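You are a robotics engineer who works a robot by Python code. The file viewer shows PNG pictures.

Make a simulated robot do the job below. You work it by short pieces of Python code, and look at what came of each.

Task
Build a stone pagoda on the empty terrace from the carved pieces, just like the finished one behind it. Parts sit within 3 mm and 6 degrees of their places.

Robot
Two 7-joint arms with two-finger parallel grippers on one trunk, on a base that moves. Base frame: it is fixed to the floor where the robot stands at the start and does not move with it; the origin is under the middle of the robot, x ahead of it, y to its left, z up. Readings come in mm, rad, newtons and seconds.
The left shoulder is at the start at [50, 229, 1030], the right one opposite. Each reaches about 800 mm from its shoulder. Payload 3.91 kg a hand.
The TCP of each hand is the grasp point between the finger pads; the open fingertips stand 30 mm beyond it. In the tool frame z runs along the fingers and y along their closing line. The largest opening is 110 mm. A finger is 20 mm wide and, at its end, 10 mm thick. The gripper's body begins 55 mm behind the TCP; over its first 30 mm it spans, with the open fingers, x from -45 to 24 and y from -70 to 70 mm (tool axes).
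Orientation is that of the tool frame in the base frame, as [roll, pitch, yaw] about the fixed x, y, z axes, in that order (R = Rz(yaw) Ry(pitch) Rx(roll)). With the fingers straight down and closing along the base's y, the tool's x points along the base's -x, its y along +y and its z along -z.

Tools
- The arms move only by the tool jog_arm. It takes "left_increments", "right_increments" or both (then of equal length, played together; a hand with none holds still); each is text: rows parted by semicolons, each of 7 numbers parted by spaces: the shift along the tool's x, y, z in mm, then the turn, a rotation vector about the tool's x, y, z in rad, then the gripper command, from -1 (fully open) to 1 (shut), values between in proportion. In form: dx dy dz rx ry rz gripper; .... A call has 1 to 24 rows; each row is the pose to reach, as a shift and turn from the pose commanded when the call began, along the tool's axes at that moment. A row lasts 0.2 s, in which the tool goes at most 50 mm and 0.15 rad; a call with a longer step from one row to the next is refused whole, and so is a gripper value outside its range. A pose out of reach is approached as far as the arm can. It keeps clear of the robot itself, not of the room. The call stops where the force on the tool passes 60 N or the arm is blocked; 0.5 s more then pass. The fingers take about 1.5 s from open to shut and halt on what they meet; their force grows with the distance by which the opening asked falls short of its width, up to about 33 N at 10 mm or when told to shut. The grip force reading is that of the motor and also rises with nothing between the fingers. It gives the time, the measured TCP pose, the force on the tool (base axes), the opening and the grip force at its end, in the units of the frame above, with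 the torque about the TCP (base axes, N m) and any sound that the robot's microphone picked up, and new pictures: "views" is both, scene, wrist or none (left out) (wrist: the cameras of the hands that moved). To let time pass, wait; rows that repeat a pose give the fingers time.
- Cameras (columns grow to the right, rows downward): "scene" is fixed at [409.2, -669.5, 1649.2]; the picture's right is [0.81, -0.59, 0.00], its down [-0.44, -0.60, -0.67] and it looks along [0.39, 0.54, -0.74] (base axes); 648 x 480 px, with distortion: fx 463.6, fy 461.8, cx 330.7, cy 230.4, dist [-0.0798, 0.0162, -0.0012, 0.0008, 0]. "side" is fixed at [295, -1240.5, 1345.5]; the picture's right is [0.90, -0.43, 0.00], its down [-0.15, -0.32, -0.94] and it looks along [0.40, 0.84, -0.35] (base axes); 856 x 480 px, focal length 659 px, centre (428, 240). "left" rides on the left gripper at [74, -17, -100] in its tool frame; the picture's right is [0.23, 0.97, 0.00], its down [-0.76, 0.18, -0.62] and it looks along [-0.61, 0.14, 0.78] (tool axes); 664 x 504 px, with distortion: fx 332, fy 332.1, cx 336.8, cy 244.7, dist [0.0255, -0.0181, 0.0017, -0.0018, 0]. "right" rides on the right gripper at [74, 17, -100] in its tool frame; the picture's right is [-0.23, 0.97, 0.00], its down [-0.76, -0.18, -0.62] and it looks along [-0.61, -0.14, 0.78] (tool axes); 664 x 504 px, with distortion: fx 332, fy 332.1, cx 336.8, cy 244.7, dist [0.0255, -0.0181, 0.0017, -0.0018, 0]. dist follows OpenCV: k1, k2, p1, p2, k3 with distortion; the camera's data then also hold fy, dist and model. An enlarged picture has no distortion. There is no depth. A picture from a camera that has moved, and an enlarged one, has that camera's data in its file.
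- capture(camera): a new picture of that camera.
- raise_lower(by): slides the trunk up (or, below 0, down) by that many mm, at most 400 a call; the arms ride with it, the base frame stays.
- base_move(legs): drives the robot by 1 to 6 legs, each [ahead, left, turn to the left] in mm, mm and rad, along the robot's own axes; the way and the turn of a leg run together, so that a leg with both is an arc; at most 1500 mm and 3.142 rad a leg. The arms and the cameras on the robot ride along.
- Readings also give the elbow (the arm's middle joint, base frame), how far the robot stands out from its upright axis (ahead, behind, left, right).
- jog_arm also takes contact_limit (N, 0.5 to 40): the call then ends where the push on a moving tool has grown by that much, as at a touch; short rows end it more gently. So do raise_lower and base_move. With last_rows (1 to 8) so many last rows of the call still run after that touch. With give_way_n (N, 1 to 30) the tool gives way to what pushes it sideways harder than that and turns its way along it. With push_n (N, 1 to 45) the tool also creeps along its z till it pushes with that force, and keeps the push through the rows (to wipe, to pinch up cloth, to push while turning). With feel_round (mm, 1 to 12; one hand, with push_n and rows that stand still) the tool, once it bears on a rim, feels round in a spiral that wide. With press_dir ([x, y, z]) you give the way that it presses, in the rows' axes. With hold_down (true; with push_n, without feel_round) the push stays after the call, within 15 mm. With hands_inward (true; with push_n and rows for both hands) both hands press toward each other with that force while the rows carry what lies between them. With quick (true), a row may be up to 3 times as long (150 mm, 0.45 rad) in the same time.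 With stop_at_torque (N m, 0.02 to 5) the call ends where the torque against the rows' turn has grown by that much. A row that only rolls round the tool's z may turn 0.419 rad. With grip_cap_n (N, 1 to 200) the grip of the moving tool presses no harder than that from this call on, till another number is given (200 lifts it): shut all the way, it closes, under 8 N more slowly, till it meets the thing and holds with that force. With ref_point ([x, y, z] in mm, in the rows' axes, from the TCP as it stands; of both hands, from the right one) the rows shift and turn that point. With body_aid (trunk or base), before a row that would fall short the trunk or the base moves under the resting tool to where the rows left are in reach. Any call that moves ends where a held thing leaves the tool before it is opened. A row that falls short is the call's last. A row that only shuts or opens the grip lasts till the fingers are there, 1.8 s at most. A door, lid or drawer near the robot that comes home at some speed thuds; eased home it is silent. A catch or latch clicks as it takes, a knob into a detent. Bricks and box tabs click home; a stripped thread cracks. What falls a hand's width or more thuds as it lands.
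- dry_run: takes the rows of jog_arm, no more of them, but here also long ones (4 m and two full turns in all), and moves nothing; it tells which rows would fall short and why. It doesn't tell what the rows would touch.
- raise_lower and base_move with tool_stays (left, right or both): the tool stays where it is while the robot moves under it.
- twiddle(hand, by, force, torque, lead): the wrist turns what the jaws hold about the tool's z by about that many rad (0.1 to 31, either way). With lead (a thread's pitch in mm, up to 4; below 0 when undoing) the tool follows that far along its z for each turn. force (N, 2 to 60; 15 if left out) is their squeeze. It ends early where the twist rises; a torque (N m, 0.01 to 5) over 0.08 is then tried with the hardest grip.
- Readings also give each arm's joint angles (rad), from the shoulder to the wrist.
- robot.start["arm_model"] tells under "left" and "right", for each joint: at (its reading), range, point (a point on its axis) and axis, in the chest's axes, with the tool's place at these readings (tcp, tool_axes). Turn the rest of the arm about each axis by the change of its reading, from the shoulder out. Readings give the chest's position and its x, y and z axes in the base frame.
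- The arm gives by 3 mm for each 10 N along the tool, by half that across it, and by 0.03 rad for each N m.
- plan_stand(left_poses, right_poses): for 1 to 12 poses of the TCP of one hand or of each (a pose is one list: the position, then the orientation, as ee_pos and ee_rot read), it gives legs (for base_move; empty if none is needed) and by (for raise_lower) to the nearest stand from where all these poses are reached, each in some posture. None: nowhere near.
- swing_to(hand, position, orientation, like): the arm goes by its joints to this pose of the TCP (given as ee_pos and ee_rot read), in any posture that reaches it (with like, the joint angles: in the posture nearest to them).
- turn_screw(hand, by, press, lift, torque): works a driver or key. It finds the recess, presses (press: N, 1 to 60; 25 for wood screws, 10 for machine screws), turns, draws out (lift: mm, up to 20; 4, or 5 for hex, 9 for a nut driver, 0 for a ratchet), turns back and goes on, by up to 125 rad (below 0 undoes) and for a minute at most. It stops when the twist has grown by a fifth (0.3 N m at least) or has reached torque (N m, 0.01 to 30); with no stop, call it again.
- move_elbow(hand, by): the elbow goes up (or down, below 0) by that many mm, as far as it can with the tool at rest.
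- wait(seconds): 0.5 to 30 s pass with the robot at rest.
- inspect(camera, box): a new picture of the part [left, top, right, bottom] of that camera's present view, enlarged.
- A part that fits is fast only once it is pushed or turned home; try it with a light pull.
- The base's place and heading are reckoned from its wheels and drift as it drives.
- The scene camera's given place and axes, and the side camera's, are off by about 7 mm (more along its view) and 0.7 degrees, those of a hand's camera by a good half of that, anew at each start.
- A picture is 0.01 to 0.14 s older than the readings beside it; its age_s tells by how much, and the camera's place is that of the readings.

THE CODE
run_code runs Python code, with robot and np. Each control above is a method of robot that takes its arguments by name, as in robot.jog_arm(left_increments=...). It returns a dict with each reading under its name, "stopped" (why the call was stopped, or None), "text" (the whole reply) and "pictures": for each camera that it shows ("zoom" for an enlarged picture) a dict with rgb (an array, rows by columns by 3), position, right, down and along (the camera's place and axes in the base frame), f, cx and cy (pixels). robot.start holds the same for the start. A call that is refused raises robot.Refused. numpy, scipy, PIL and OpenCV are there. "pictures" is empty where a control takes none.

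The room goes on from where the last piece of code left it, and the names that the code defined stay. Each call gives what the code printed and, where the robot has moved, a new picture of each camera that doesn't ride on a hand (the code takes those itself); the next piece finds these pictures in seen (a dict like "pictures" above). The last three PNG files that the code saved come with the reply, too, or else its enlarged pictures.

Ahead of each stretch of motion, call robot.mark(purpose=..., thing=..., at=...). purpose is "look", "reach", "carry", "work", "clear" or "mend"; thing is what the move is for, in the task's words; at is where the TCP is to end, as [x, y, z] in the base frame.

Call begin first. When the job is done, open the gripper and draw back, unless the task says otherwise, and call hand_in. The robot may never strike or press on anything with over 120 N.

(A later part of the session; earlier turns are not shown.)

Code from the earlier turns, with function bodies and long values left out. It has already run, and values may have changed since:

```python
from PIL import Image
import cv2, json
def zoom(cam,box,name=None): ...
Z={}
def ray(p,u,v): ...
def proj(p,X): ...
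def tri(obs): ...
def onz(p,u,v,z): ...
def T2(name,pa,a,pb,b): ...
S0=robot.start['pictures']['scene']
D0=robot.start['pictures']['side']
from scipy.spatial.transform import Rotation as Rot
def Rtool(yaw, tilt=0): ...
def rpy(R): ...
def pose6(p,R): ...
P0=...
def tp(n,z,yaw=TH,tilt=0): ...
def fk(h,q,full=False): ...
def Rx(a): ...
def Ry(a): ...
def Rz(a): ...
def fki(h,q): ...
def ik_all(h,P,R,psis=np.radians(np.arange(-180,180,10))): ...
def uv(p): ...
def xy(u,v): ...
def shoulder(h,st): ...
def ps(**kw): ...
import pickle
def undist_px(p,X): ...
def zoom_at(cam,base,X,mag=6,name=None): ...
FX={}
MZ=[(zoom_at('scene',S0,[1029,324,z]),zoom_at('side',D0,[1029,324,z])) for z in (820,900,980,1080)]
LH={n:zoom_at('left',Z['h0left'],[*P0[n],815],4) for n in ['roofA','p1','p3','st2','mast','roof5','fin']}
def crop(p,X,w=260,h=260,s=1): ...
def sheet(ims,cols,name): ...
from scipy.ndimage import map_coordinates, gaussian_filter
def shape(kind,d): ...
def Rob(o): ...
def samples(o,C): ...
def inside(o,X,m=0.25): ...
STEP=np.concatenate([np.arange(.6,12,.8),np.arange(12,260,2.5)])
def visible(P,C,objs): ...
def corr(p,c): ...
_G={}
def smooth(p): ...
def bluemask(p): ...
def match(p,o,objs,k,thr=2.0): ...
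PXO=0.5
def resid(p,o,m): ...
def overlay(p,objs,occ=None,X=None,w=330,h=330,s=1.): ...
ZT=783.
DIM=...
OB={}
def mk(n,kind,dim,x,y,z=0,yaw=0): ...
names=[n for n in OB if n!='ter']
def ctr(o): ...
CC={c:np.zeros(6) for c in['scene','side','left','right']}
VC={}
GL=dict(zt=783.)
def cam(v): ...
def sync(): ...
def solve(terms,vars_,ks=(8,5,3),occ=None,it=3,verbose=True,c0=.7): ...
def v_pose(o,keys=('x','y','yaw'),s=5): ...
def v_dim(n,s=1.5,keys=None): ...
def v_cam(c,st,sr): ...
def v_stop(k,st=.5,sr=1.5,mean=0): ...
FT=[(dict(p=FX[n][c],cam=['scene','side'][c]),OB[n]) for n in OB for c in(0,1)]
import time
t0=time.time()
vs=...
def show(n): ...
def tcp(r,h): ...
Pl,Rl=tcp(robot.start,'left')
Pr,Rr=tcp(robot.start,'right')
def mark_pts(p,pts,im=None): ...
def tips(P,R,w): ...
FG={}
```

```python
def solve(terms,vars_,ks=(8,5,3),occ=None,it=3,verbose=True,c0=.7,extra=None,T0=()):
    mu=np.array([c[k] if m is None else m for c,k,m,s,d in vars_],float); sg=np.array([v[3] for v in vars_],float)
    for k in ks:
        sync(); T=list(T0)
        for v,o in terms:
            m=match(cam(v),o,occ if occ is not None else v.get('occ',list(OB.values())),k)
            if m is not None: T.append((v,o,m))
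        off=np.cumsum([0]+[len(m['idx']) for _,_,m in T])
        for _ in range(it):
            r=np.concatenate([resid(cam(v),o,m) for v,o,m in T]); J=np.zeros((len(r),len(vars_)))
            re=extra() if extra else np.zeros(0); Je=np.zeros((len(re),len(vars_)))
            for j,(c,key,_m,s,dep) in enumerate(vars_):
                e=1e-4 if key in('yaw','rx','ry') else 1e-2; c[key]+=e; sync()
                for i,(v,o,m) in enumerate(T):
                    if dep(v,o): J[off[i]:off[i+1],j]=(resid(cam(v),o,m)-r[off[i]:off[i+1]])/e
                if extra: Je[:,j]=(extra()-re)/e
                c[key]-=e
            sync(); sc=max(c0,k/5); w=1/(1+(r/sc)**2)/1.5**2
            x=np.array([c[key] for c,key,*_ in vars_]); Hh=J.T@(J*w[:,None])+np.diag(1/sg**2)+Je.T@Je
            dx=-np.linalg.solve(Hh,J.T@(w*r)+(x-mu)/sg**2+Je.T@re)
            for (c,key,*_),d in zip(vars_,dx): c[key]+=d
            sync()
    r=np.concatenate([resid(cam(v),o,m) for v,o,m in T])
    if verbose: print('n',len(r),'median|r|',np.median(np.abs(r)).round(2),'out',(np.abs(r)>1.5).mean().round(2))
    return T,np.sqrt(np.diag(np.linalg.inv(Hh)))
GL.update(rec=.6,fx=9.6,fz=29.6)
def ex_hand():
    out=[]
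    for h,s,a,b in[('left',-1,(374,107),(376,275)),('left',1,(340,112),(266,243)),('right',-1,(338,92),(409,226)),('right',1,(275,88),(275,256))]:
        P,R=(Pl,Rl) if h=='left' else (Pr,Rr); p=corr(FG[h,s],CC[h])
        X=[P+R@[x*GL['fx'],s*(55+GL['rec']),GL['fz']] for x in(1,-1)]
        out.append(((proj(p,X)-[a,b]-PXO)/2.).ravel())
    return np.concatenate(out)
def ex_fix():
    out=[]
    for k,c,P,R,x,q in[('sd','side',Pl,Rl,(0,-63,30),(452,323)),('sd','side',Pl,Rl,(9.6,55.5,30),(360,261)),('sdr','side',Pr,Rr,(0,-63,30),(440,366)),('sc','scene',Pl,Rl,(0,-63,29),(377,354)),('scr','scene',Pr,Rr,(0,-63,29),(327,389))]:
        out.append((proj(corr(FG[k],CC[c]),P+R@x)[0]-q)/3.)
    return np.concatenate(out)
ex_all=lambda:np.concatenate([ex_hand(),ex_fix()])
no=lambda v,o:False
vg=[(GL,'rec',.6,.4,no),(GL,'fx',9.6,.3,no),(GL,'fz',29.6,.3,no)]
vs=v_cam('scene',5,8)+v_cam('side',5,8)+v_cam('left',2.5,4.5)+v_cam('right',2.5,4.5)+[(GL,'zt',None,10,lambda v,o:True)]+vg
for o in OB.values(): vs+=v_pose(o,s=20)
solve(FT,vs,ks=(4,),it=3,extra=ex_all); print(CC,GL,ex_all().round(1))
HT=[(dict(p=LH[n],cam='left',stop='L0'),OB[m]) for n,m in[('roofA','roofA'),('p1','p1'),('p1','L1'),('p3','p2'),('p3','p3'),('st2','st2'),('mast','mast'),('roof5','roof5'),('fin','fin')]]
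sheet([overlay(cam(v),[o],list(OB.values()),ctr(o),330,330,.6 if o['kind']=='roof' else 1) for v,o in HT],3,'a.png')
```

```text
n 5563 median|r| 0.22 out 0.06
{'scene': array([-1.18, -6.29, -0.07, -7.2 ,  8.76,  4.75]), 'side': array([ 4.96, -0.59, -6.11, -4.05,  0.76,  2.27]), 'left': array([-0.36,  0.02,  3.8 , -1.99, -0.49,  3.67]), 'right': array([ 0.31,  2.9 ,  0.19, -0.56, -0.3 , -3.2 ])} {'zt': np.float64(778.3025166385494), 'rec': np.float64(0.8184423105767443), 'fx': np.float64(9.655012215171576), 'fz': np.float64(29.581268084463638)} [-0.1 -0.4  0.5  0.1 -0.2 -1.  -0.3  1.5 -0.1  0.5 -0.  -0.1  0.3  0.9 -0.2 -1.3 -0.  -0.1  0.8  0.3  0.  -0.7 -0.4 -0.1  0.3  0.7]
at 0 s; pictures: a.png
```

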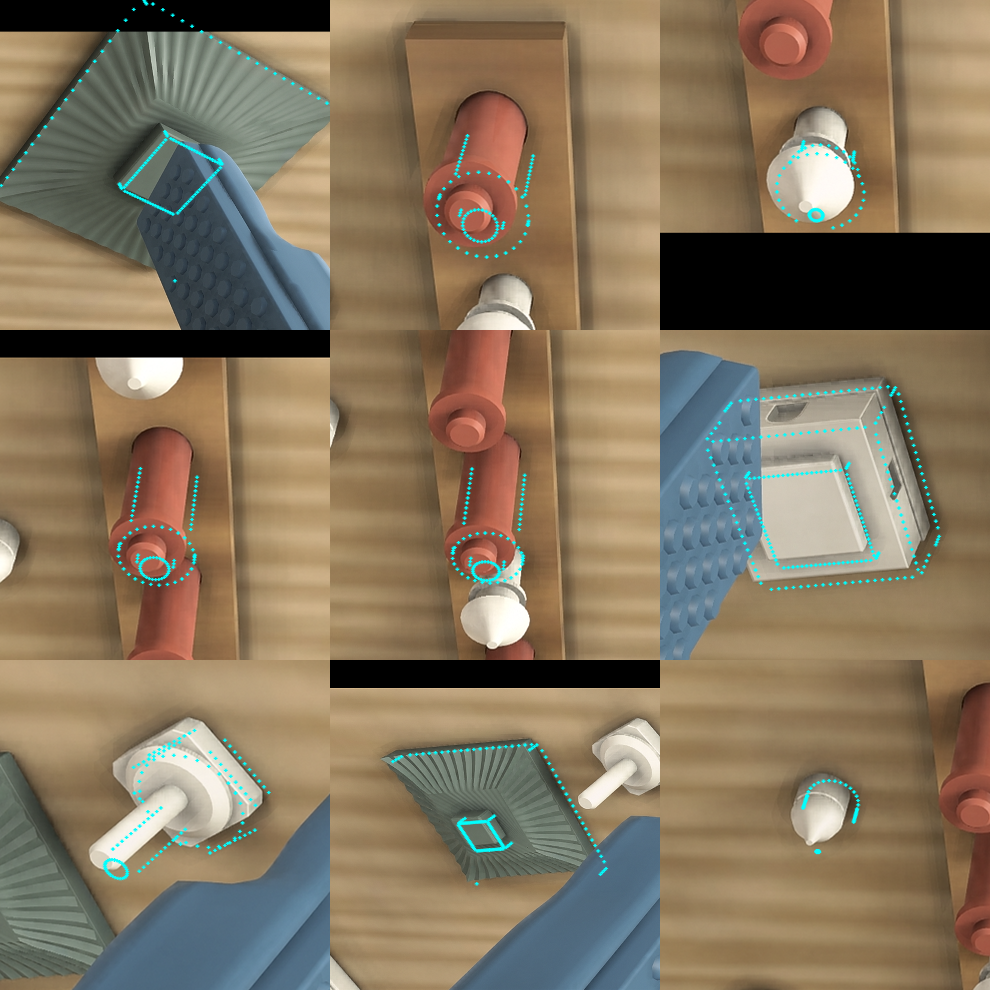

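```python
VC['L0'][:]=[3,3,0,0,0,0]
TL0,_=solve(HT,v_stop('L0',10,20),ks=(12,8,5,3)); print(VC)
vs2=vs+v_stop('L0',.5,1.5)
TF,_=solve(FT,vs2,ks=(4,),it=4,extra=ex_all,T0=TL0,c0=3)
TF,_=solve(FT+HT,vs2,ks=(3,),it=3,extra=ex_all); print(CC,GL,VC,ex_all().round(1))
for n in OB: show(n)
sheet([overlay(cam(v),[o],list(OB.values()),ctr(o),330,330,.6 if o['kind']=='roof' else 1) for v,o in HT],3,'a.png')
```

```text
n 934 median|r| 0.38 out 0.09
{'L0': array([ 0.6 ,  3.53, -0.63,  0.47, -4.39, -0.89])}
n 6497 median|r| 0.26 out 0.06
n 6486 median|r| 0.23 out 0.05
{'scene': array([ 0.8 , -4.61, -2.39, -6.79,  8.21,  4.11]), 'side': array([ 6.83, -0.21, -8.84, -3.87,  0.05,  1.91]), 'left': array([-0.21, -0.37,  3.49, -5.52, -1.31,  3.33]), 'right': array([ 0.31,  2.98, -0.03, -0.62, -0.3 , -3.19])} {'zt': np.float64(779.141752443315), 'rec': np.float64(0.8637009576441942), 'fx': np.float64(9.669436037971588), 'fz': np.float64(29.4669669433452)} {'L0': array([ 0.37,  0.43,  0.33,  0.65, -1.08,  0.16])} [-0.2 -0.4  0.5 -0.1 -0.3 -1.1 -0.4  1.3 -0.2  0.5 -0.  -0.1  0.3  0.9 -0.2 -1.3 -0.   0.1  1.   0.5  0.3 -0.7 -0.7 -1.  -0.1 -1.3]
ter [ 848.16 -329.15  779.14   16.83]
p1 [621.02 164.67 783.14   0.  ]
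p2 [730.75 189.45 783.14   0.  ]
p3 [785.48 201.81 783.14   0.  ]
p4 [895.07 226.2  783.14   0.  ]
L1 [675.6  177.04 783.14   0.  ]
L2 [840.05 213.9  783.14   0.  ]
urn [915.75 -45.21 779.14   0.  ]
mast [677.28 -18.92 779.14  37.62]
fin [794.94 133.89 779.14   0.  ]
ring1 [927.11 116.85 779.14   0.  ]
ring2 [1013.83   97.72  779.14    0.  ]
ring3 [1210.46  -37.12  779.14    0.  ]
st1 [ 952.04 -492.94  779.14   46.13]
st2 [684.58  84.24 779.14  18.59]
st3 [ 797.56 -514.57  779.14   38.79]
st4 [ 940.27 -138.31  779.14   13.24]
roofA [664.26 397.28 779.14 -14.49]
roof2 [1100.05  -68.42  779.14   28.85]
roof3 [1120.16  128.15  779.14   14.24]
roof4 [1139.65 -282.55  779.14   30.21]
roof5 [726.65 -96.13 779.14  17.95]
at 0 s; pictures: a.png
```

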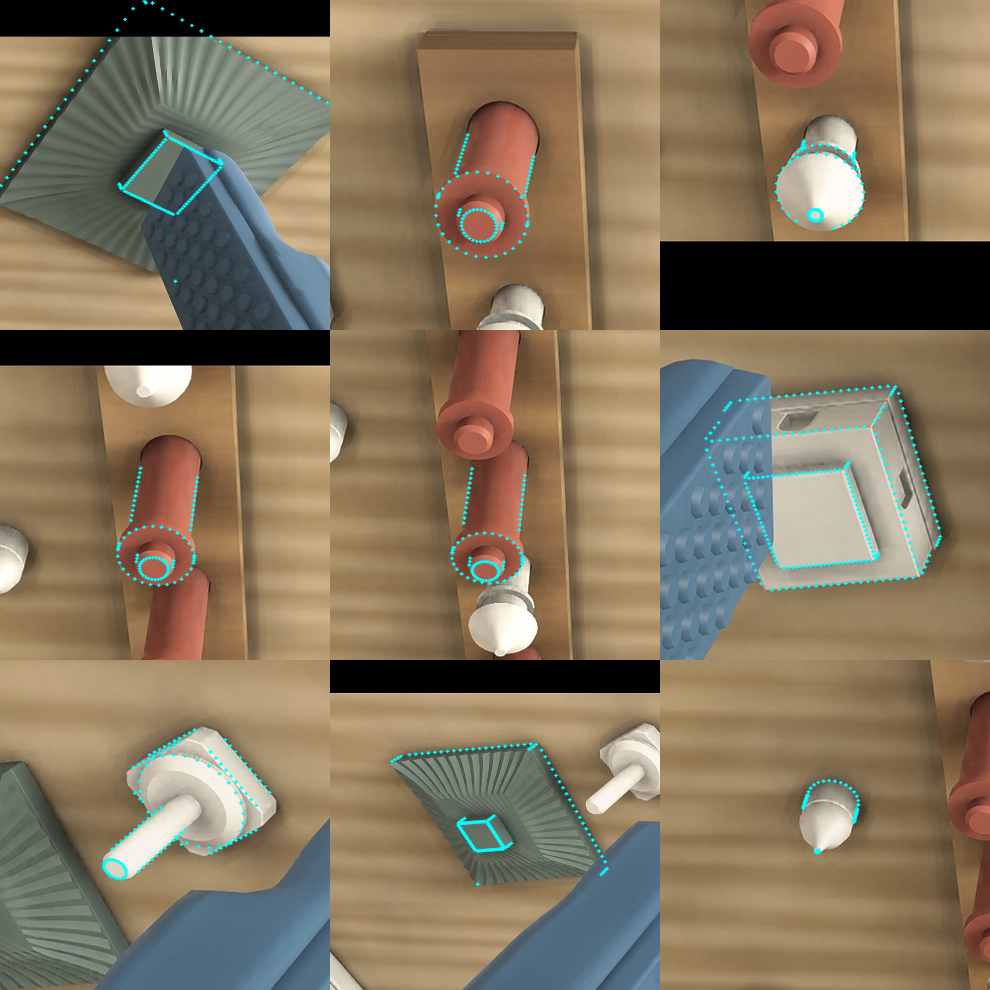

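```python
pm=corr(Z['m_side_bot'],CC['side']); cs=[onz(pm,*q,801) for q in[(333,393),(124,268),(737,318)]]; print(cs)
mc=(cs[1]+cs[2])/2; my=np.arctan2(*(cs[2]-cs[0])[[1,0]]); print(mc,np.degrees(my))
my-=np.pi/2   # steps on its +y side
MO={}
def mm(n,kind,dim,z,dx=0,dy=0):
    d=Rz(my)@[dx,dy,0]; MO[n]=dict(kind=kind,dim=dim,x=mc[0]+d[0],y=mc[1]+d[1],z=779.1+z,yaw=my)
mm('ter','ter','ter',0)
for i,(a,b) in enumerate([(1,1),(1,-1),(-1,1),(-1,-1)]): mm('p%d'%i,'pil','pil',12,44*a,44*b)
mm('L1','lan','lan',12,-80,-80); mm('L2','lan','lan',12,-80,80); mm('urn','urn','urn',12)
z=76
for r_,s_ in[('roofA','st1'),('roof2','st2'),('roof3','st3'),('roof4','st4'),('roof5',None)]:
    mm(r_,'roof',r_,z)
    if s_: mm(s_,'sto',s_,z+19.5); z+=47.3
z+=19.5; mm('mast','mast','mast',z); mm('ring1','ring','ring1',z+14.5); mm('ring2','ring','ring2',z+24.5); mm('ring3','ring','ring3',z+34.5); mm('fin','fin','fin',z+44.5)
MV=[dict(p=m[c],cam=['scene','side'][c]) for m in MZ for c in(0,1)]
sheet([overlay(cam(v),list(MO.values()),None,None)[:,:648] if v['cam']=='scene' else overlay(cam(v),list(MO.values()))[:,104:752] for v in MV[:2]+MV[4:]],2,'a.png')
```

```text
[array([945.22, 210.05, 801.  ]), array([931.84, 403.64, 801.  ]), array([1138.15,  224.61,  801.  ])]
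[1035.    314.12  801.  ] 4.3159054056441715
Traceback (most recent call last):
  File "code21", line 17, in <module>
    sheet([overlay(cam(v),list(MO.values()),None,None)[:,:648] if v['cam']=='scene' else overlay(cam(v),list(MO.values()))[:,104:752] for v in MV[:2]+MV[4:]],2,'a.png')
    ~~~~~^^^^^^^^^^^^^^^^^^^^^^^^^^^^^^^^^^^^^^^^^^^^^^^^^^^^^^^^^^^^^^^^^^^^^^^^^^^^^^^^^^^^^^^^^^^^^^^^^^^^^^^^^^^^^^^^^^^^^^^^^^^^^^^^^^^^^^^^^^^^^^^^^^^^^^^^^^^^^^^
  File "code15", line 21, in sheet
    for i,m in enumerate(ims): S[i//cols*h:(i//cols+1)*h,i%cols*w:(i%cols+1)*w]=m
                               ~^^^^^^^^^^^^^^^^^^^^^^^^^^^^^^^^^^^^^^^^^^^^^^^
ValueError: could not broadcast input array from shape (480,648,3) into shape (481,648,3)
at 0 s; pictures: none, as the robot has not moved
```

```python
def sheet(ims,cols,name):
    h=max(m.shape[0] for m in ims); w=max(m.shape[1] for m in ims); rows=-(-len(ims)//cols); S=np.zeros((rows*h,cols*w,3),np.uint8)
    for i,m in enumerate(ims): S[i//cols*h:i//cols*h+m.shape[0],i%cols*w:i%cols*w+m.shape[1]]=m
    Image.fromarray(S).save(name)
ML=list(MO.values()); vm=[]
for o in ML: vm+=v_pose(o,('x','y','z','yaw'),s=2)
solve([(v,o) for v in MV for o in ML],vm,ks=(6,4,3),occ=ML,it=2)
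for n,o in MO.items(): print(n,np.array([o['x'],o['y'],o['z']-MO['ter']['z'],np.degrees(o['yaw'])]))
print(MO['ter']['z'])
sheet([overlay(cam(v),ML)[:,:648] if v['cam']=='scene' else overlay(cam(v),ML)[:,104:752] for v in MV[:2]+MV[4:]],2,'a.png')
```

```text
n 3598 median|r| 0.24 out 0.06
ter [1034.13  312.45    0.    -86.04]
p0 [1081.48  271.55   11.31  -85.68]
p1 [994.03 266.1   11.31 -85.68]
p2 [1076.04  361.08   11.31  -85.68]
p3 [987.69 354.73  11.31 -85.68]
L1 [948.59 387.21  11.69 -85.68]
L2 [1108.75  399.92   11.31  -85.68]
urn [1034.93  314.18   11.46  -85.68]
roofA [1034.74  313.03   76.14  -86.03]
st1 [1035.28  314.88   93.27  -85.93]
roof2 [1034.56  312.6   121.64  -86.03]
st2 [1036.    316.59  142.91  -85.66]
roof3 [1034.81  313.12  172.71  -85.82]
st3 [1036.5   318.18  189.08  -85.05]
roof4 [1035.96  315.01  218.4   -86.01]
st4 [1035.07  312.62  238.96  -86.56]
roof5 [1034.58  312.61  265.4   -85.7 ]
mast [1035.37  313.26  284.36  -85.47]
ring1 [1035.21  313.96  299.11  -85.68]
ring2 [1035.3   313.96  309.12  -85.68]
ring3 [1036.12  313.97  318.73  -85.68]
fin [1034.53  312.39  328.38  -85.68]
779.7870572535461
at 0 s; pictures: a.png
```

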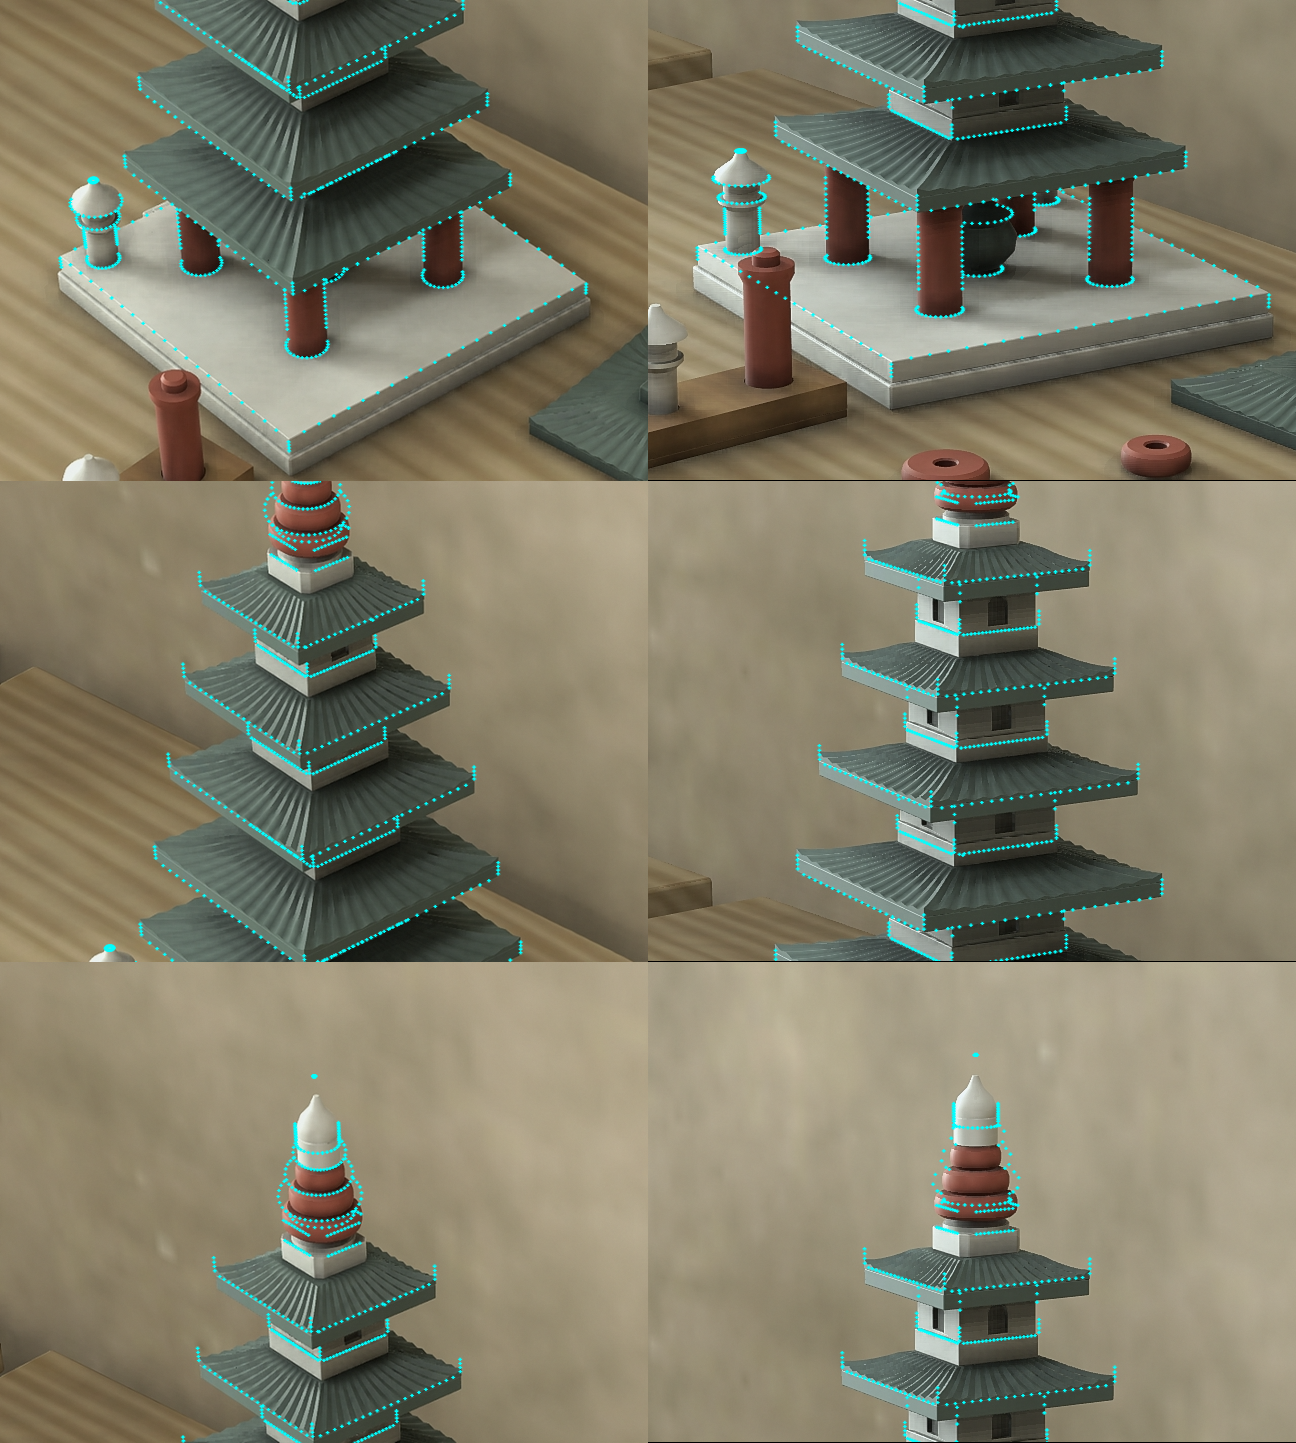

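```python
mc=np.array([1034.5,312.8]); my=np.radians(-86); z=76.6
for r_,s_ in[('roofA','st1'),('roof2','st2'),('roof3','st3'),('roof4','st4'),('roof5',None)]:
    mm(r_,'roof',r_,z)
    if s_: mm(s_,'sto',s_,z+17.5); z+=45.4
z+=17.5; mm('mast','mast','mast',z); mm('ring1','ring','ring1',z+14.5); mm('ring2','ring','ring2',z+24.5); mm('ring3','ring','ring3',z+34.5); mm('fin','fin','fin',z+44.5)
ML=list(MO.values()); vm=[]
for o in ML: vm+=v_pose(o,('x','y','z','yaw'),s=1)
solve([(v,o) for v in MV for o in ML],vm,ks=(5,3),occ=ML,it=2)
for n,o in MO.items(): print(n,np.array([o['x'],o['y'],o['z']-MO['ter']['z'],np.degrees(o['yaw'])]))
sheet([overlay(cam(v),ML)[:,:648] if v['cam']=='scene' else overlay(cam(v),ML)[:,104:752] for v in MV[4:]],2,'a.png')
sheet([crop(corr(FX[n][1],CC['side']),ctr(OB[n]),600,400,2.2 if n!='roofA' else 1.7) for n in['roof2','roof4','roof5','roofA']],2,'b.png')
```

```text
n 4001 median|r| 0.2 out 0.02
ter [1034.12  312.42    0.    -86.04]
p0 [1081.28  271.21   11.3   -85.68]
p1 [993.93 265.91  11.3  -85.68]
p2 [1076.05  361.08   11.3   -85.68]
p3 [987.69 354.73  11.3  -85.68]
L1 [948.57 387.18  11.68 -85.68]
L2 [1108.75  399.92   11.3   -85.68]
urn [1034.93  314.18   11.45  -85.68]
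roofA [1034.71  312.96   76.16  -86.02]
st1 [1034.39  312.77   93.42  -86.02]
roof2 [1034.55  312.6   121.63  -86.04]
st2 [1034.35  312.46  138.74  -86.05]
roof3 [1034.54  312.45  166.99  -86.08]
st3 [1034.55  312.65  184.12  -86.11]
roof4 [1034.84  312.86  212.27  -86.2 ]
st4 [1034.58  312.54  229.48  -86.19]
roof5 [1034.73  312.54  257.67  -86.15]
mast [1034.89  313.02  274.88  -86.35]
ring1 [1034.71  312.63  289.59  -86.  ]
ring2 [1034.89  312.57  299.87  -86.  ]
ring3 [1034.96  312.81  309.83  -86.  ]
fin [1034.83  313.07  320.05  -86.  ]
at 0 s; pictures: a.png, b.png
```

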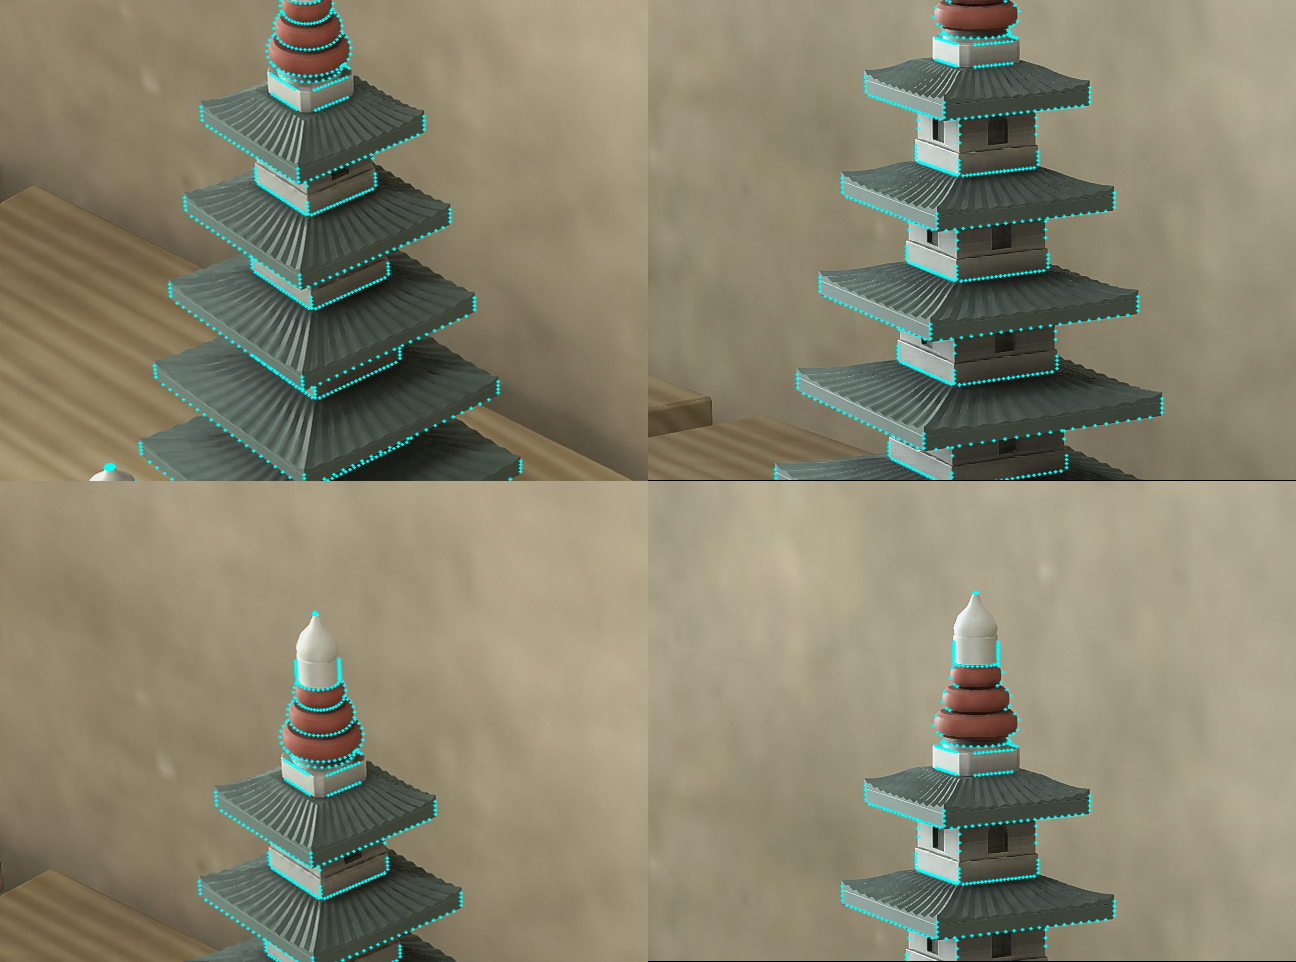

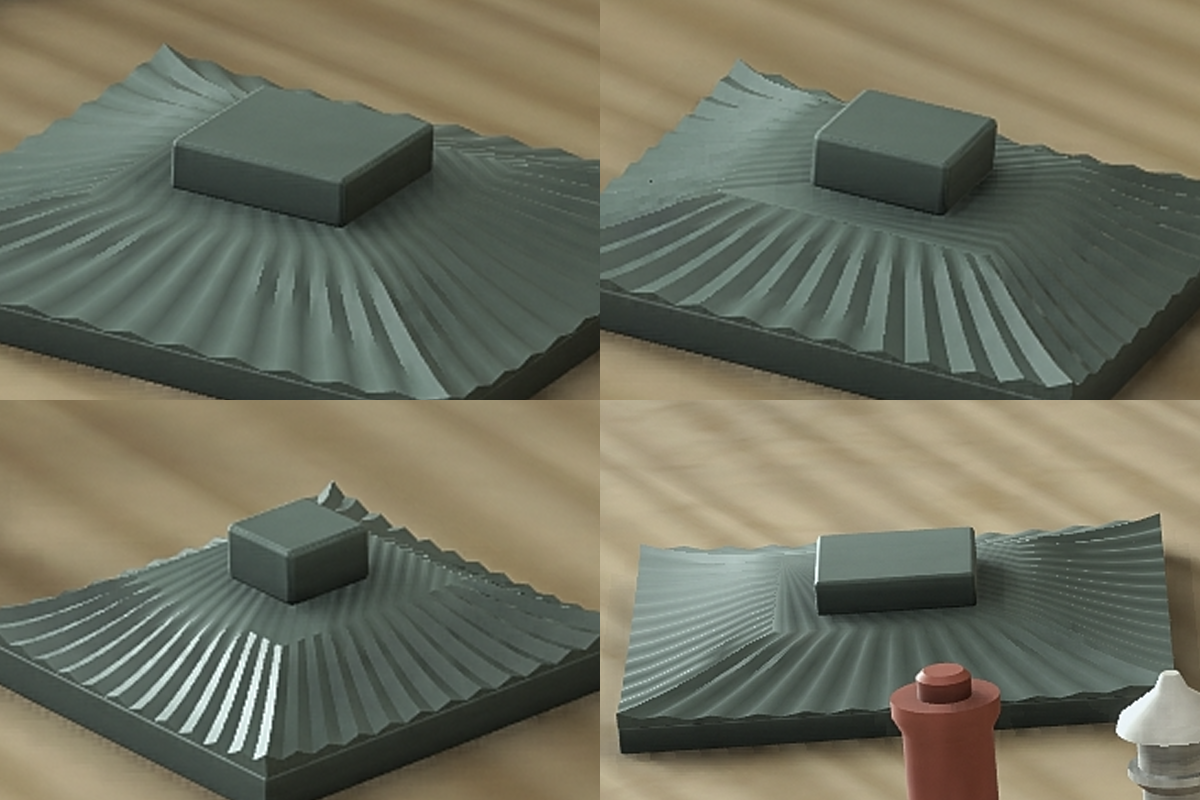

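```python
SEAT=dict(roofA=76.2,st1=93.4,roof2=121.6,st2=138.8,roof3=167.0,st3=184.2,roof4=212.3,st4=229.5,roof5=257.7,mast=274.9,ring1=289.7,ring2=299.8,ring3=309.8,fin=320.)
pickle.dump(dict(OB=OB,DIM=DIM,CC=CC,GL=GL,MO=MO),open('state0.pkl','wb'))
robot.mark(purpose='reach',thing='urn',at=[928,-95,1075])
r=robot.base_move(legs=[[395,-295,0]]); print(r['text'])
LAST=r
```

```text
t: 3.2
left_ee_pos: [935.7, -99.3, 1074.1]
left_ee_rot: [-3.141, 0.002, -3.139]
left_contact_force: [0.2, 0.0, -0.3]
left_wrist_torque: [-0.04, 0.0, -0.01]
left_gripper_width: 109.9
left_finger_force: 0.0
left_joint angles: [2.0, 0.497, -1.527, 1.129, -1.323, 1.951, -2.454]
left_elbow: [709.7, 59.5, 1149.2]
right_ee_pos: [730.1, -432.1, 1129.4]
right_ee_rot: [3.141, 0.001, 3.141]
right_contact_force: [-0.2, 0.1, 0.5]
right_wrist_torque: [0.02, -0.05, 0.01]
right_gripper_width: 110.0
right_finger_force: 0.1
right_joint angles: [2.152, 0.62, -1.285, 1.798, -0.906, 2.011, -1.735]
right_elbow: [671.0, -690.5, 1179.6]
trunk travel left (down, up): [-250.0, 253.0]
robot x, y, heading: [405.9, -295.9, -0.002]
stands out: [580.0, 295.0, 423.0, 459.0]
chest position: [403.2, -298.8, 1029.6]
chest axes: [[1.0, 0.0011, 0.0004], [-0.0011, 1.0, -0.0003], [-0.0004, 0.0003, 1.0]]
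at 3 s; pictures: scene, side
```

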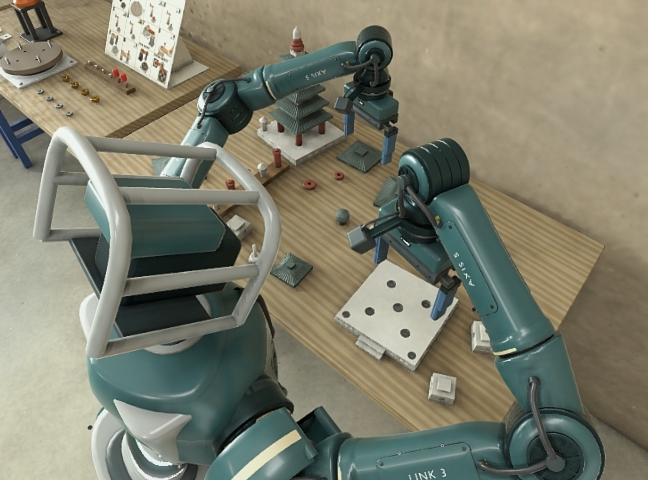

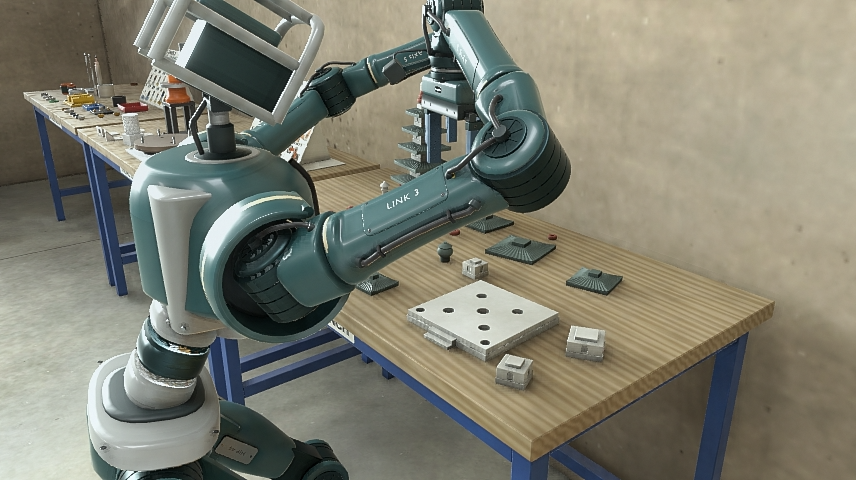

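```python
_inside0=inside
def inside(o,X,m=0.25):
    if o['kind']!='hand': return _inside0(o,X,m)
    L=(X-[o['x'],o['y'],o['z']])@o['R']; x,y,z=L[...,0],np.abs(L[...,1]),L[...,2]; w=o['w']/2
    body=(z<-53)&(z>-150)&(x>-45)&(x<25)&(y<72)
    fin=(z>=-55)&(z<30.7)&(np.abs(x)<np.where(z<-5,13.5,11))&(y>w-.3)&(y<w+np.where(z<8,20,11.5))
    mount=(z>=-55)&(z<-42)&(np.abs(x)<16)&(y>w-1)&(y<w+26)
    return body|fin|mount
BC=np.zeros(6); PIV=np.array([403.,-299,800])
def r2w(P,R,bc=None,piv=None):
    bc=BC if bc is None else bc; piv=PIV if piv is None else piv
    Q=Rot.from_rotvec(bc[3:]/1000).as_matrix(); return Q@(P-piv)+piv+bc[:3],Q@R
def w2r(P,R):
    Q=Rot.from_rotvec(BC[3:]/1000).as_matrix(); return Q.T@(P-PIV-BC[:3])+PIV,Q.T@R
def cam(v):
    p=corr(v['p'],CC[v['cam']]); p['hand']=v['cam'] in('left','right')
    R=np.stack([p['right'],p['down'],p['along']],1); P=p['position']
    if v.get('stop') is not None:
        c=VC[v['stop']]; Q=Rot.from_rotvec(c[3:]/1000).as_matrix(); o=v.get('piv',P); P=o+Q@(P-o)+c[:3]; R=Q@R
    if 'bc' in v: P,R=r2w(P,R,v['bc'],v['bpiv'])
    p['position']=P; p['right'],p['down'],p['along']=R.T
    return p
STOPS={}
def handpose(k):
    s=STOPS[k]; c=VC[k]; return r2w(s['P']+c[:3],Rot.from_rotvec(c[3:]/1000).as_matrix()@s['R'],s['bc'],s['bpiv'])
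def handob(k):
    P,R=handpose(k); return dict(kind='hand',x=P[0],y=P[1],z=P[2],R=R,w=STOPS[k]['w'])
def tiles(c,full,pts,maxmag=6,minmag=2.2):
    H,W=full['rgb'].shape[:2]; lo=np.maximum(pts.min(0)-12,0); hi=np.minimum(pts.max(0)+12,[W,H]); sz=hi-lo
    mag=min(W/sz[0],H/sz[1],maxmag); nx=ny=1
    if mag<minmag: mag=minmag; nx=int(np.ceil(sz[0]/(W/mag)-.05)); ny=int(np.ceil(sz[1]/(H/mag)-.05))
    w,h=W/mag,H/mag; out=[]
    for cx in ([(lo[0]+hi[0])/2] if nx==1 else np.linspace(lo[0]+w/2,hi[0]-w/2,nx)):
        for cy in ([(lo[1]+hi[1])/2] if ny==1 else np.linspace(lo[1]+h/2,hi[1]-h/2,ny)):
            if ((np.abs(pts[:,0]-cx)<w/2)&(np.abs(pts[:,1]-cy)<h/2)).sum()<6: continue
            l=int(np.clip(cx-w/2,0,W-w)); t=int(np.clip(cy-h/2,0,H-h)); out.append(zoom(c,[l,t,min(W,l+int(np.ceil(w))),min(H,t+int(np.ceil(h)))]))
    return out
def look(h,k,names=None,held=None,maxmag=5,minpts=14):
    full=robot.capture(camera=h)['pictures'][h]; P,R=tcp(LAST,h); VC[k]=np.zeros(6)
    STOPS[k]=s=dict(h=h,P=P,R=R,w=LAST[h+'_gripper_width'],bc=BC,bpiv=PIV,full=full,terms=[])
    base=dict(cam=h,stop=k,piv=P,bc=BC,bpiv=PIV); s['fullv']=dict(base,p=full); pf=cam(s['fullv'])
    if held: place_held(k,held)
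    occ=list(OB.values())+[handob(k)]; s['occ']=occ
    for n in names or OB:
        X,_,_=samples(OB[n],pf['position']); X=X[(X-pf['position'])@pf['along']>40]
        if not len(X): continue
        d=X-pf['position']; X=X[(d@pf['along'])/np.linalg.norm(d,axis=1)>.6]
        if not len(X): continue
        q=proj(pf,X); ok=(q[:,0]>5)&(q[:,0]<659)&(q[:,1]>5)&(q[:,1]<499)
        if ok.sum()<minpts: continue
        ok[ok]=visible(X[ok],pf['position'],occ)
        if ok.sum()<minpts: continue
        for p in tiles(h,full,q[ok],maxmag): s['terms'].append((dict(base,p=p,occ=occ,name=n),OB[n]))
    return s['terms']
def full_ov(k,s=1.): return overlay(cam(STOPS[k]['fullv']),list(OB.values()),STOPS[k]['occ'],s=s)
def tile_sheet(terms,name,cols=4,s=.5): sheet([overlay(cam(v),[o],v['occ'],s=s) for v,o in terms],cols,name)
tl=look('left','L1'); tr=look('right','R1'); print([v['name'] for v,o in tl],[v['name'] for v,o in tr])
sheet([full_ov('L1'),full_ov('R1')],2,'a.png')
```

```text
['ter', 'p4', 'urn', 'ring1', 'ring2', 'ring3', 'st4', 'roof2', 'roof3', 'roof4'] ['ter', 'urn', 'ring3', 'st1', 'st3', 'st4', 'roof2', 'roof4']
at 3 s; pictures: a.png
```

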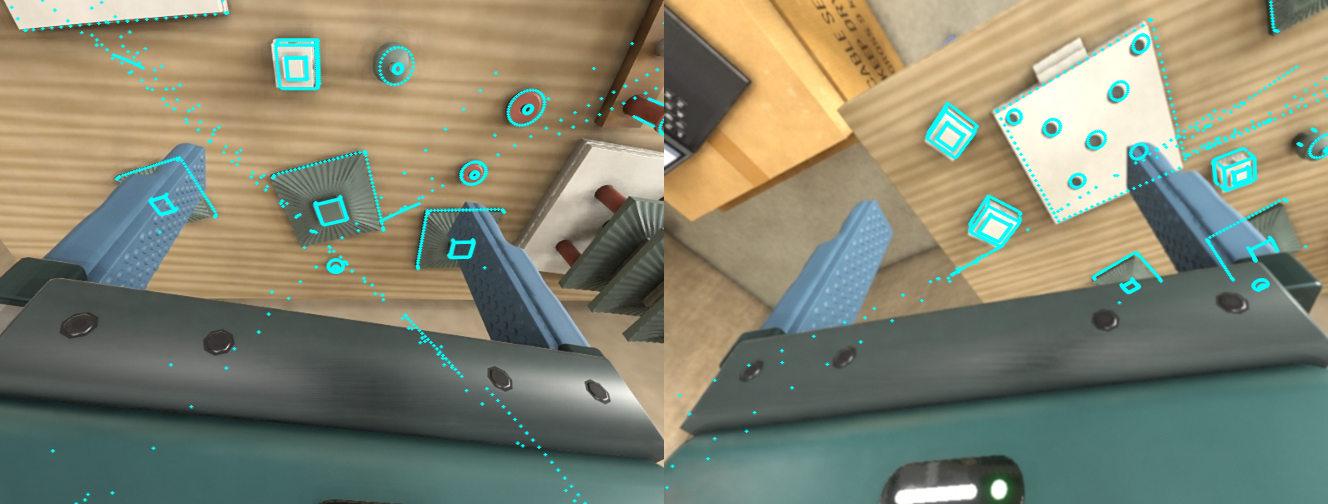

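```python
HSTEP=np.arange(25,200,1.5)
def visible(P,C,objs):
    d=C-P; n=np.linalg.norm(d,axis=1); d=d/n[:,None]; X=P[:,None]+d[:,None]*np.minimum(STEP[None,:],n[:,None])[...,None]; v=np.ones(len(P),bool)
    for o in objs:
        if o['kind']=='hand':
            if np.linalg.norm(C-[o['x'],o['y'],o['z']])<200: v&=~inside(o,C-d[:,None]*np.minimum(HSTEP[None,:],n[:,None]-.5)[...,None]).any(1)
            else: v&=~inside(o,X).any(1)
        elif np.hypot(X[...,0]-o['x'],X[...,1]-o['y']).min()<140: v&=~inside(o,X).any(1)
    return v
def overlay(p,objs,occ=None,X=None,w=330,h=330,s=1.):
    im=p['rgb']
    if X is None: M=np.array([[s,0,0],[0,s,0.]]); w,h=int(im.shape[1]*s),int(im.shape[0]*s)
    else: u,v=proj(p,X)[0]-PXO; M=np.array([[s,0,w/2-u*s],[0,s,h/2-v*s]])
    im=cv2.warpAffine(im,M,(w,h),flags=cv2.INTER_CUBIC)
    for o in objs:
        P,_,_=samples(o,p['position']); d=P-p['position']; P=P[(d@p['along'])/np.linalg.norm(d,axis=1)>.58]
        if len(P): P=P[visible(P,p['position'],occ or objs)]
        if len(P):
            for x,y in (proj(p,P)-PXO)*s+M[:,2]:
                if abs(x)<5000 and abs(y)<5000: cv2.circle(im,(int(x*16),int(y*16)),14,(0,255,255),-1,cv2.LINE_AA,4)
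    return im
tl=look('left','L1'); tr=look('right','R1')
VC['L1'][:]=[0,0,0,0,0,0]
TL1,_=solve(tl,v_stop('L1',10,20),ks=(16,10,6,3)); TR1,_=solve(tr,v_stop('R1',10,20),ks=(20,12,6,3)); print(VC)
tile_sheet(tl+tr,'a.png',5,.4)
```

```text
n 585 median|r| 0.6 out 0.11
n 944 median|r| 0.33 out 0.05
{'L0': array([ 0.37,  0.43,  0.33,  0.65, -1.08,  0.16]), 'L1': array([ 0.88,  3.35,  2.09, -1.37,  3.54,  1.27]), 'R1': array([-1.73,  3.88, -0.56,  1.35,  2.69,  2.61])}
at 3 s; pictures: a.png
```

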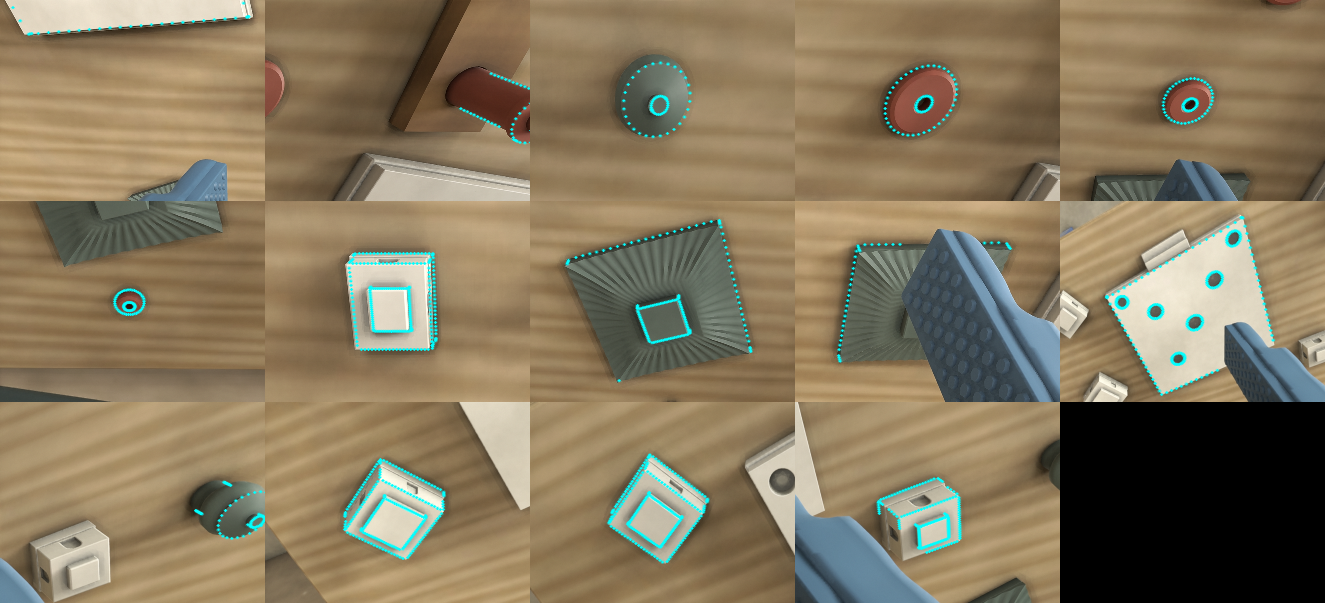

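```python
def v_bc(bc,st=8,sr=10): return [(bc,i,0,[st,st,.4,.5,.5,sr][i],lambda v,o,bc=bc:v.get('bc') is bc) for i in range(6)]
BC[:]=[-1,3.5,0,0,0,2]; VC['L1'][:]=[1,-1,2,-1,3,0]; VC['R1'][:]=[-1,0,0,1,2,0]
vcams=v_cam('scene',5,8)+v_cam('side',5,8)+v_cam('left',2.5,4.5)+v_cam('right',2.5,4.5)+[(GL,'zt',None,10,lambda v,o:True)]+vg
vs=list(vcams)
for o in OB.values(): vs+=v_pose(o,s=20)
vs+=v_bc(BC)+v_stop('L0')+v_stop('L1')+v_stop('R1')
TL1b=[t for t in TL1 if t[0]['name']!='st4']
solve(FT+HT,vs,ks=(3,),it=4,extra=ex_all,T0=TL1b+TR1,c0=2)
TA,sd=solve(FT+HT+tl+tr,vs,ks=(7,3),it=2,extra=ex_all); print(CC,GL,VC,BC,ex_all().round(1))
def report(T):
    for v,o,m in T:
        r=resid(cam(v),o,m)/m['w']; print(v.get('stop'),v.get('name'),len(r),np.median(np.abs(r)).round(2),(np.abs(r)>1.5).mean().round(2),end=' | ')
    print()
report([t for t in TA if t[0].get('stop')])
tile_sheet([t for t in tl if t[0]['name'] in('st4','urn','ring1','roof2','ter','p4')],'a.png',3,.7)
```

```text
n 7853 median|r| 0.27 out 0.05
n 8186 median|r| 0.26 out 0.06
{'scene': array([ 0.37, -4.66, -1.95, -6.61,  8.41,  3.51]), 'side': array([ 6.95, -0.45, -8.36, -3.91, -0.13,  1.61]), 'left': array([-0.28, -0.42,  3.45, -6.02, -0.88,  2.75]), 'right': array([ 0.09,  3.39,  0.05,  2.25,  1.2 , -4.66])} {'zt': np.float64(779.2364916139474), 'rec': np.float64(0.8674513525001359), 'fx': np.float64(9.666704706114134), 'fz': np.float64(29.47267655282753)} {'L0': array([ 0.37,  0.39,  0.21,  0.76, -0.75, -0.04]), 'L1': array([ 0.51, -0.07,  0.54, -0.37, -0.45,  0.61]), 'R1': array([-0.52,  0.09, -0.43, -0.23,  0.47,  1.01])} [-0.94  4.65  0.07  0.09 -0.18 -0.28] [-0.  -0.7  0.6 -0.4 -0.3 -1.1 -0.5  1.2 -0.2  0.2 -0.3 -0.2  0.5  1.4 -0.1 -0.8  0.1  0.1  1.1  0.5  0.2 -0.6 -0.6 -1.1 -0.1 -1.2]
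L0 None 89 0.23 0.08 | L0 None 87 0.35 0.03 | L0 None 77 0.16 0.09 | L0 None 91 0.43 0.01 | L0 None 91 0.35 0.05 | L0 None 167 0.32 0.03 | L0 None 132 0.37 0.11 | L0 None 135 0.36 0.07 | L0 None 67 0.31 0.25 | L1 ter 29 0.26 0.14 | L1 p4 35 0.39 0.0 | L1 urn 59 0.92 0.25 | L1 ring1 65 0.98 0.23 | L1 ring2 68 1.02 0.25 | L1 ring3 68 0.5 0.21 | L1 st4 236 0.77 0.25 | L1 roof2 145 0.73 0.3 | L1 roof3 40 0.36 0.02 | R1 ter 246 0.38 0.02 | R1 urn 60 0.21 0.17 | R1 st1 232 0.26 0.13 | R1 st3 226 0.36 0.07 | R1 st4 191 0.21 0.04 |
at 3 s; pictures: a.png
```

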